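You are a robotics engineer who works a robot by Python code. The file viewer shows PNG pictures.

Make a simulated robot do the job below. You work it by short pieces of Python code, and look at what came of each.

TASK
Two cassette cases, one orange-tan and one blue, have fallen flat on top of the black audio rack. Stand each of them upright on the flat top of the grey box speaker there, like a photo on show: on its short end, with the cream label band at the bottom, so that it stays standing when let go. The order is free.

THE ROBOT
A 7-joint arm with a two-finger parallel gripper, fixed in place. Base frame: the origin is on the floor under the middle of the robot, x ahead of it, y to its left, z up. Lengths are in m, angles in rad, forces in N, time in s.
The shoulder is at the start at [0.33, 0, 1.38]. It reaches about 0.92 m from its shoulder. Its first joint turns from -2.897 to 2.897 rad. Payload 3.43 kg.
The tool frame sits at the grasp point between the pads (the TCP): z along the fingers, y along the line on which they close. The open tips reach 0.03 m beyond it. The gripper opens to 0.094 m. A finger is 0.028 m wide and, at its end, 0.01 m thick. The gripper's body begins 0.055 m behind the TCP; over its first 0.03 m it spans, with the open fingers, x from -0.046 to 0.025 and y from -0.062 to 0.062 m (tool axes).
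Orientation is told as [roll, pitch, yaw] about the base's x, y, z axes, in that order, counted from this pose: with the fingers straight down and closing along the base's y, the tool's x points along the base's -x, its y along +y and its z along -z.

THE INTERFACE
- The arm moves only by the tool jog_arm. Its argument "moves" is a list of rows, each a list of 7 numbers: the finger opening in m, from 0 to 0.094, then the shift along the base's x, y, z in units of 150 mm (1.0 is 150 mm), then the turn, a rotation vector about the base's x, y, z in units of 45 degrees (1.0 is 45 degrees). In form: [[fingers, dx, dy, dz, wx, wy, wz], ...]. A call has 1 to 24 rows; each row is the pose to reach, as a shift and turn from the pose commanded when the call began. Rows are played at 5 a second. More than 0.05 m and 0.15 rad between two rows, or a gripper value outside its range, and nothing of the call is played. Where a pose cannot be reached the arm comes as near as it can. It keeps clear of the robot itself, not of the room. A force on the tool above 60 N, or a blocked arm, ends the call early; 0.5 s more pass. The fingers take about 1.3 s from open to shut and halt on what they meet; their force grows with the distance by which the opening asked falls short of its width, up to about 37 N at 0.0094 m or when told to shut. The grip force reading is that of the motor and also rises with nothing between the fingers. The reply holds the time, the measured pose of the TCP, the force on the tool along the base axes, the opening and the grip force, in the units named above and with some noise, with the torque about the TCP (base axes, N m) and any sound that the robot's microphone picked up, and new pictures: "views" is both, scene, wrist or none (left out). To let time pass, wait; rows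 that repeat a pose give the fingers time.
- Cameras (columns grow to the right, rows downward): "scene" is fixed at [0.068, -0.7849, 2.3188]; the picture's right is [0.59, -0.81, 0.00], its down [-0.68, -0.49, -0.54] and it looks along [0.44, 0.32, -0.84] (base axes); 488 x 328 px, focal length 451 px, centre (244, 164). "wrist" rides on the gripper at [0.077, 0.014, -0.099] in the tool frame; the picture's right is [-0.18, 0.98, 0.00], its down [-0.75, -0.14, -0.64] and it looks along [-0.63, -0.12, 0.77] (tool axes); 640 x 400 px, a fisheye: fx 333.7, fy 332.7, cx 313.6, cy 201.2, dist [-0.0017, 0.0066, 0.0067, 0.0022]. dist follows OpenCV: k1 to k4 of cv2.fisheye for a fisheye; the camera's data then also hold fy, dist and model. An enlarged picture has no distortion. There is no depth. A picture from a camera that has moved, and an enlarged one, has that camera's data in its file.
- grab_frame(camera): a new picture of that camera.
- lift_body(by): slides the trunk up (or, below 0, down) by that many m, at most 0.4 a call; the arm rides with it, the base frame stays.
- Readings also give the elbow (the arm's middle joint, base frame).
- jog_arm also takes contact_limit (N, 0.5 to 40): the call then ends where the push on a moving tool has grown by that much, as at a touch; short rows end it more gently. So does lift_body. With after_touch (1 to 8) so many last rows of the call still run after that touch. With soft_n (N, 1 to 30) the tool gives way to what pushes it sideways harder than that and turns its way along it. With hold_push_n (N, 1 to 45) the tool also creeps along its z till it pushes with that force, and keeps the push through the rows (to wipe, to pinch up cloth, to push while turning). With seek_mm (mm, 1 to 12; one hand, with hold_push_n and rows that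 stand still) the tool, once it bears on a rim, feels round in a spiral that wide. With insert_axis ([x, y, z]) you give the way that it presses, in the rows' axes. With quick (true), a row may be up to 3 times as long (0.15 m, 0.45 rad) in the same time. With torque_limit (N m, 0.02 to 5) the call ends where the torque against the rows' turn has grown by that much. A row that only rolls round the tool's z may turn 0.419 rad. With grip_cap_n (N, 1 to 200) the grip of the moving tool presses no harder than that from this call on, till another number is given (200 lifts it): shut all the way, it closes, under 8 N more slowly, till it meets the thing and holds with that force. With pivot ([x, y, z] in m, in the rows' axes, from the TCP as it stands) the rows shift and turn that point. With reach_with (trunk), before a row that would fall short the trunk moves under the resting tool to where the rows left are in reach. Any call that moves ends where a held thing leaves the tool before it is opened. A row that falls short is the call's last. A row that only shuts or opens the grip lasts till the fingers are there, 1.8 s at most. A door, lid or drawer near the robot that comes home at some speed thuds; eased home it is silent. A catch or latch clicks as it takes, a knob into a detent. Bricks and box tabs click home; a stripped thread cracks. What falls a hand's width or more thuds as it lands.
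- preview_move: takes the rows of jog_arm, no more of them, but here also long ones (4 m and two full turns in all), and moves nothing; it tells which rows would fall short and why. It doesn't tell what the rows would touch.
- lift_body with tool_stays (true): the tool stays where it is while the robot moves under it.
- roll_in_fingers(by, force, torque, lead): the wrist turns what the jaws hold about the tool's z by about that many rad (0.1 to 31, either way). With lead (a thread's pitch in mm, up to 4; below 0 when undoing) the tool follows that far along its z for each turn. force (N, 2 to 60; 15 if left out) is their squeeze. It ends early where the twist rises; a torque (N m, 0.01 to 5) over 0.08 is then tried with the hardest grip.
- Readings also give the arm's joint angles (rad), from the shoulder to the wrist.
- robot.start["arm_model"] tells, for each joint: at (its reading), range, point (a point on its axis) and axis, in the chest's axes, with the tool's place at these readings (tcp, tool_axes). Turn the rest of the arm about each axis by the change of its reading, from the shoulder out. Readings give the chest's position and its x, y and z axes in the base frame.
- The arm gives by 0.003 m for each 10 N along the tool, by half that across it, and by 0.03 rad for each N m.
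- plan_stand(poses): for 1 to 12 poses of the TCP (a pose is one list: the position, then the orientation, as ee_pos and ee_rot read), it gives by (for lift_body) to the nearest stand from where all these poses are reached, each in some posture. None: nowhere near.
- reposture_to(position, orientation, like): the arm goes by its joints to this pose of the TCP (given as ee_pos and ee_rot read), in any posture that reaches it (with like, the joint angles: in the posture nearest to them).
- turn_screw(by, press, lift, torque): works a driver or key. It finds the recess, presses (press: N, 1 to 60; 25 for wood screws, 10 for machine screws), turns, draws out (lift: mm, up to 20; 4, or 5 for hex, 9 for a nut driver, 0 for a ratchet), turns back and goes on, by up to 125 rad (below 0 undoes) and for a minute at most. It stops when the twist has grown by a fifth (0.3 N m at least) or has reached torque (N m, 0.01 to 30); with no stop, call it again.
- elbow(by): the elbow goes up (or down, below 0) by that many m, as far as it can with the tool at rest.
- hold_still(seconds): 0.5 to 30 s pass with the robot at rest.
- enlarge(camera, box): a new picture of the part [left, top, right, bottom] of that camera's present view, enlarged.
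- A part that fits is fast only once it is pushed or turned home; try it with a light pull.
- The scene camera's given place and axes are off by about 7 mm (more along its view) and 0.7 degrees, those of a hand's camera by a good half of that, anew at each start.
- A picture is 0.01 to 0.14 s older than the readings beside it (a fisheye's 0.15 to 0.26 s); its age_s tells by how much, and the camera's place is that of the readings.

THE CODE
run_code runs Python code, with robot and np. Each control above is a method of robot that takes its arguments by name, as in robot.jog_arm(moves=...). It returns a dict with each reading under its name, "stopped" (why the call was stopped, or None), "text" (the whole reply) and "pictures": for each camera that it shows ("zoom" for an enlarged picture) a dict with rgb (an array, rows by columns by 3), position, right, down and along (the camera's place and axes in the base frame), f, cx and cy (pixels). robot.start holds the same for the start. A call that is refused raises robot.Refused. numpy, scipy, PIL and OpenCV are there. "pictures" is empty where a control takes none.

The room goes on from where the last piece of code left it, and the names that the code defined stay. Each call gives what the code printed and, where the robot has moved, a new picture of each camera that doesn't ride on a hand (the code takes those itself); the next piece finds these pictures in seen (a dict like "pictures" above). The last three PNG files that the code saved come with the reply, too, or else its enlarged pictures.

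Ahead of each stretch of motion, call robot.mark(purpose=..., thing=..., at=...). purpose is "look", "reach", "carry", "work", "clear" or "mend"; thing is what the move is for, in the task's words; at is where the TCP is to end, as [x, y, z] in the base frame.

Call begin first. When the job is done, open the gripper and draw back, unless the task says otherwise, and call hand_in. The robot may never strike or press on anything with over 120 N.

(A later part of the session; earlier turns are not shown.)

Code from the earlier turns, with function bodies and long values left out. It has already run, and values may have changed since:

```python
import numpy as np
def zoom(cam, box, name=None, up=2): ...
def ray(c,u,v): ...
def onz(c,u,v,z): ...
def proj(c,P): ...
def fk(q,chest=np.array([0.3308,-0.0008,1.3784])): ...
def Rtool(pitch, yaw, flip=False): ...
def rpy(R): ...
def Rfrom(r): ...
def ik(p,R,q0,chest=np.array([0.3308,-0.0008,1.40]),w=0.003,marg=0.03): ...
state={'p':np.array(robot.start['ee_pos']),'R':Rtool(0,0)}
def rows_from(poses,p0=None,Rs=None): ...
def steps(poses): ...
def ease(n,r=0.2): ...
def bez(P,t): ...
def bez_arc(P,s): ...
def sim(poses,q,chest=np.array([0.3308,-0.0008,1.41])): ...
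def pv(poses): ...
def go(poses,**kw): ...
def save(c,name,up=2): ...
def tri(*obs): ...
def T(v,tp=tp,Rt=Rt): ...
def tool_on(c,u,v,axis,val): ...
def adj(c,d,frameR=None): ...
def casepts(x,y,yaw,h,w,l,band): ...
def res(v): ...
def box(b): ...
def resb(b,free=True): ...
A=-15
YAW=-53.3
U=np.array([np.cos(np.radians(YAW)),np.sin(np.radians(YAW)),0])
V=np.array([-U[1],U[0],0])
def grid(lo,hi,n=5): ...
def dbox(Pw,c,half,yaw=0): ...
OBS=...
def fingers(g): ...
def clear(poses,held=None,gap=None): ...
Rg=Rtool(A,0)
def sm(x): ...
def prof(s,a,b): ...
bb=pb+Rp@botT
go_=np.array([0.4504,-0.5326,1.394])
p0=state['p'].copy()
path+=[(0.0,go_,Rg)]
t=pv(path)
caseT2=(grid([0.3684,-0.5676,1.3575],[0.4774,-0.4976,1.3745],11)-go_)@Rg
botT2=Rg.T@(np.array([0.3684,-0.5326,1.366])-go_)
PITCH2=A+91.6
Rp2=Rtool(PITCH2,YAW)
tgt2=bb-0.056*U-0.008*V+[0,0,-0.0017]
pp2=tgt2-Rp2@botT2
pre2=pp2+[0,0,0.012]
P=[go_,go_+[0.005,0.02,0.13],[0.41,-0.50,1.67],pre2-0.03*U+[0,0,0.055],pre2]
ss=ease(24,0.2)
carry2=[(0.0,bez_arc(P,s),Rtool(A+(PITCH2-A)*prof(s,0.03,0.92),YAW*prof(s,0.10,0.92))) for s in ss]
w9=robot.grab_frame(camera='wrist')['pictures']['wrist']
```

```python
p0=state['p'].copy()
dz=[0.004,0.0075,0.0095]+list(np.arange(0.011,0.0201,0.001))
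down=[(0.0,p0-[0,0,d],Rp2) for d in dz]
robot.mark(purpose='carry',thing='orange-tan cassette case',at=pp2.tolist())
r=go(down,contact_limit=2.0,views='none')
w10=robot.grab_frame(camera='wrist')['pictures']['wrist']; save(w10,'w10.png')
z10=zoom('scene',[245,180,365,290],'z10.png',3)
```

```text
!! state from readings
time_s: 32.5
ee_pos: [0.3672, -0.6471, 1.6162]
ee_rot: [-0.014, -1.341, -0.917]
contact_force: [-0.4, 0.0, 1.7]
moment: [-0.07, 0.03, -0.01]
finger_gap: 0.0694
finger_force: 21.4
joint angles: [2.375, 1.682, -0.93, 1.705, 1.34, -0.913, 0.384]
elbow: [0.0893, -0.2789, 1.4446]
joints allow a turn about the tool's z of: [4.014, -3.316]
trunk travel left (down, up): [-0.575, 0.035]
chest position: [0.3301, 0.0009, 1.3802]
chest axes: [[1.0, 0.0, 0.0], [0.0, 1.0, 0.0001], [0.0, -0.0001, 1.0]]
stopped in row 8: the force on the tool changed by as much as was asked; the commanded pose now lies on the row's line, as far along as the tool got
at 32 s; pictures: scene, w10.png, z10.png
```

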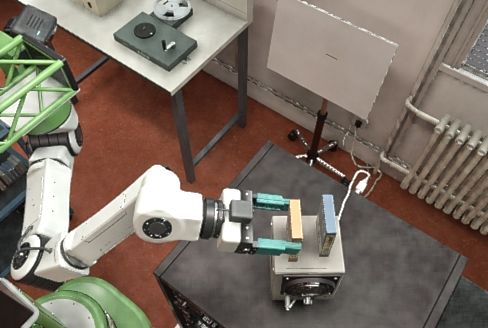

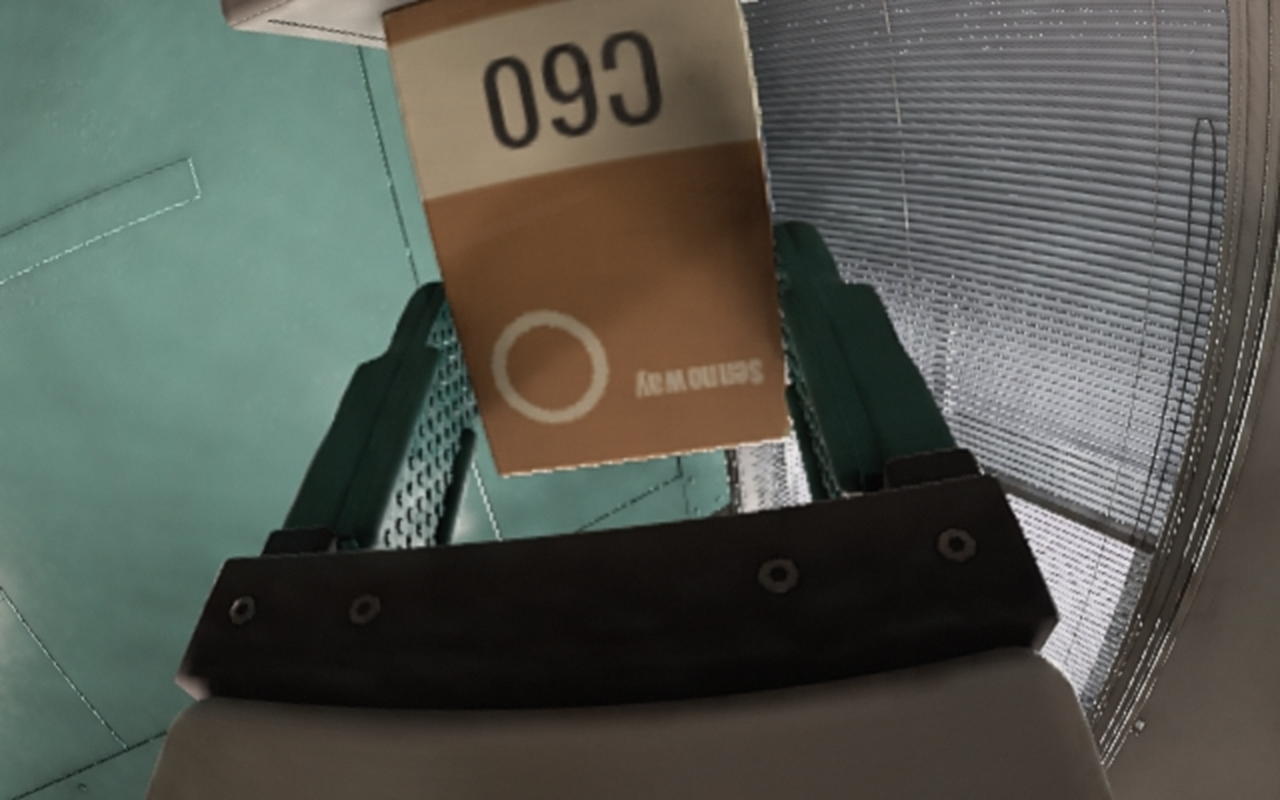

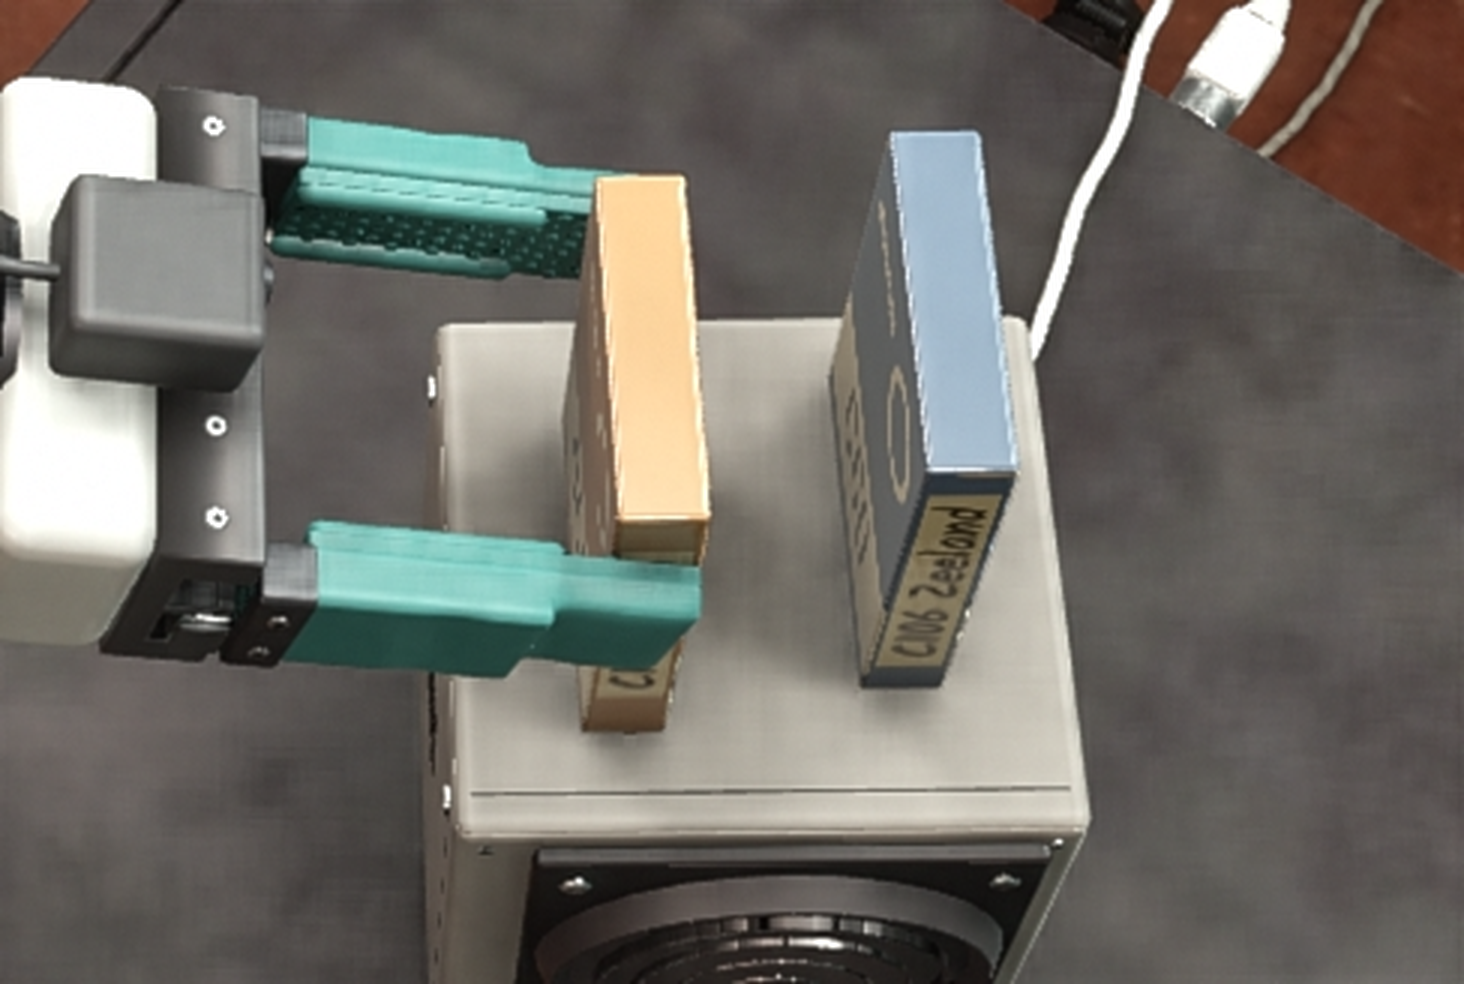

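```python
state['R']=Rp2; po=state['p'].copy()
end=po-0.12*U+[0.02,0.012,0.02]
P=[po,po-0.07*U+[0,0,0.012],end]
ret=[(0.074,po,Rp2),(0.094,po,Rp2)]+[(0.094,bez_arc(P,s),Rp2) for s in ease(9,0.35)]
t=pv(ret); print(t,steps(ret))
if t.startswith('every'):
    robot.mark(purpose='clear',thing='orange-tan cassette case',at=end.tolist())
    r=go(ret,views='none')
    w11=robot.grab_frame(camera='wrist')['pictures']['wrist']; save(w11,'w11.png')
    z11=zoom('scene',[245,180,365,290],'z11.png',3)
```

```text
every row is in reach (np.float64(0.01997573197910051), 0.0)
time_s: 35.7
ee_pos: [0.3146, -0.5394, 1.6374]
ee_rot: [-0.011, -1.341, -0.92]
contact_force: [0.5, -0.5, 0.6]
moment: [0.04, -0.04, -0.03]
finger_gap: 0.0939
finger_force: 0.1
joint angles: [2.611, 1.646, -0.77, 1.993, 1.454, -1.023, 0.466]
elbow: [0.0253, -0.2091, 1.4353]
joints allow a turn about the tool's z of: [2.618, -3.491]
trunk travel left (down, up): [-0.575, 0.035]
chest position: [0.3298, -0.0001, 1.3836]
chest axes: [[1.0, 0.0, 0.0], [0.0, 1.0, 0.0], [0.0, 0.0, 1.0]]
at 36 s; pictures: scene, w11.png, z11.png
```

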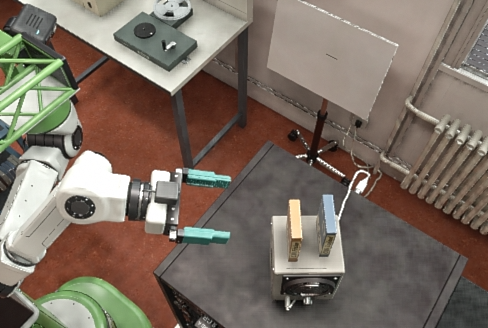

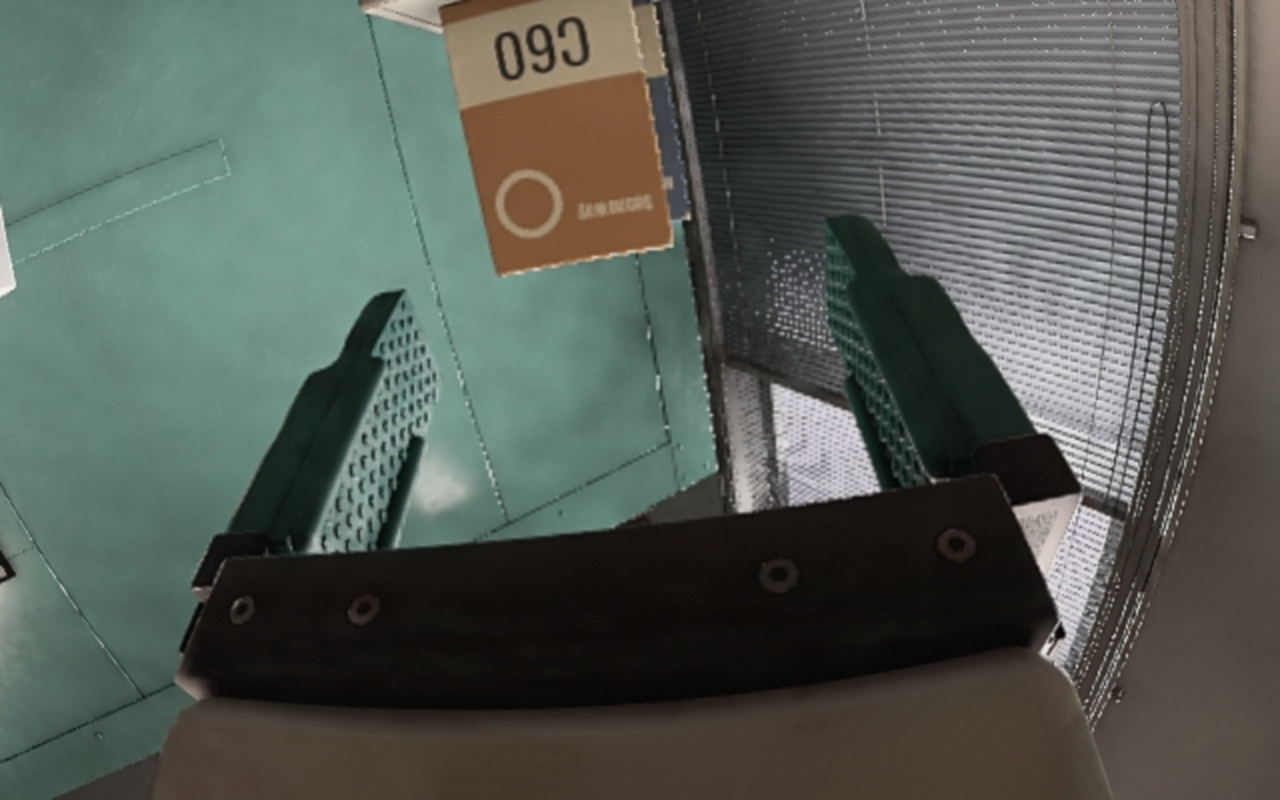

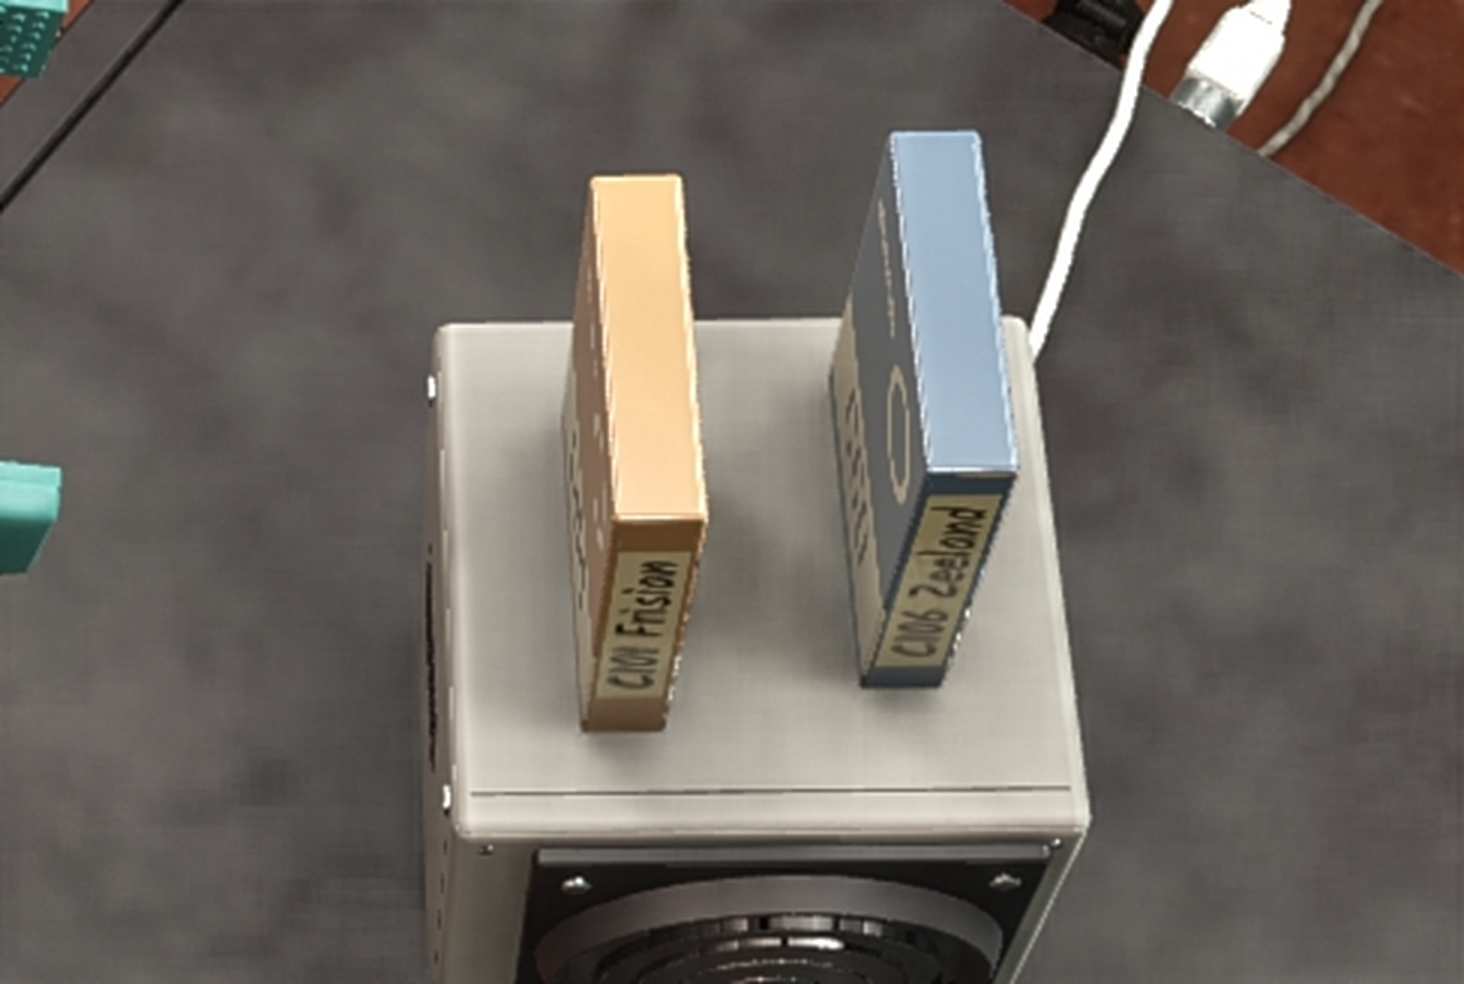

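Request:
hand_in()

```text
Handed in.
```

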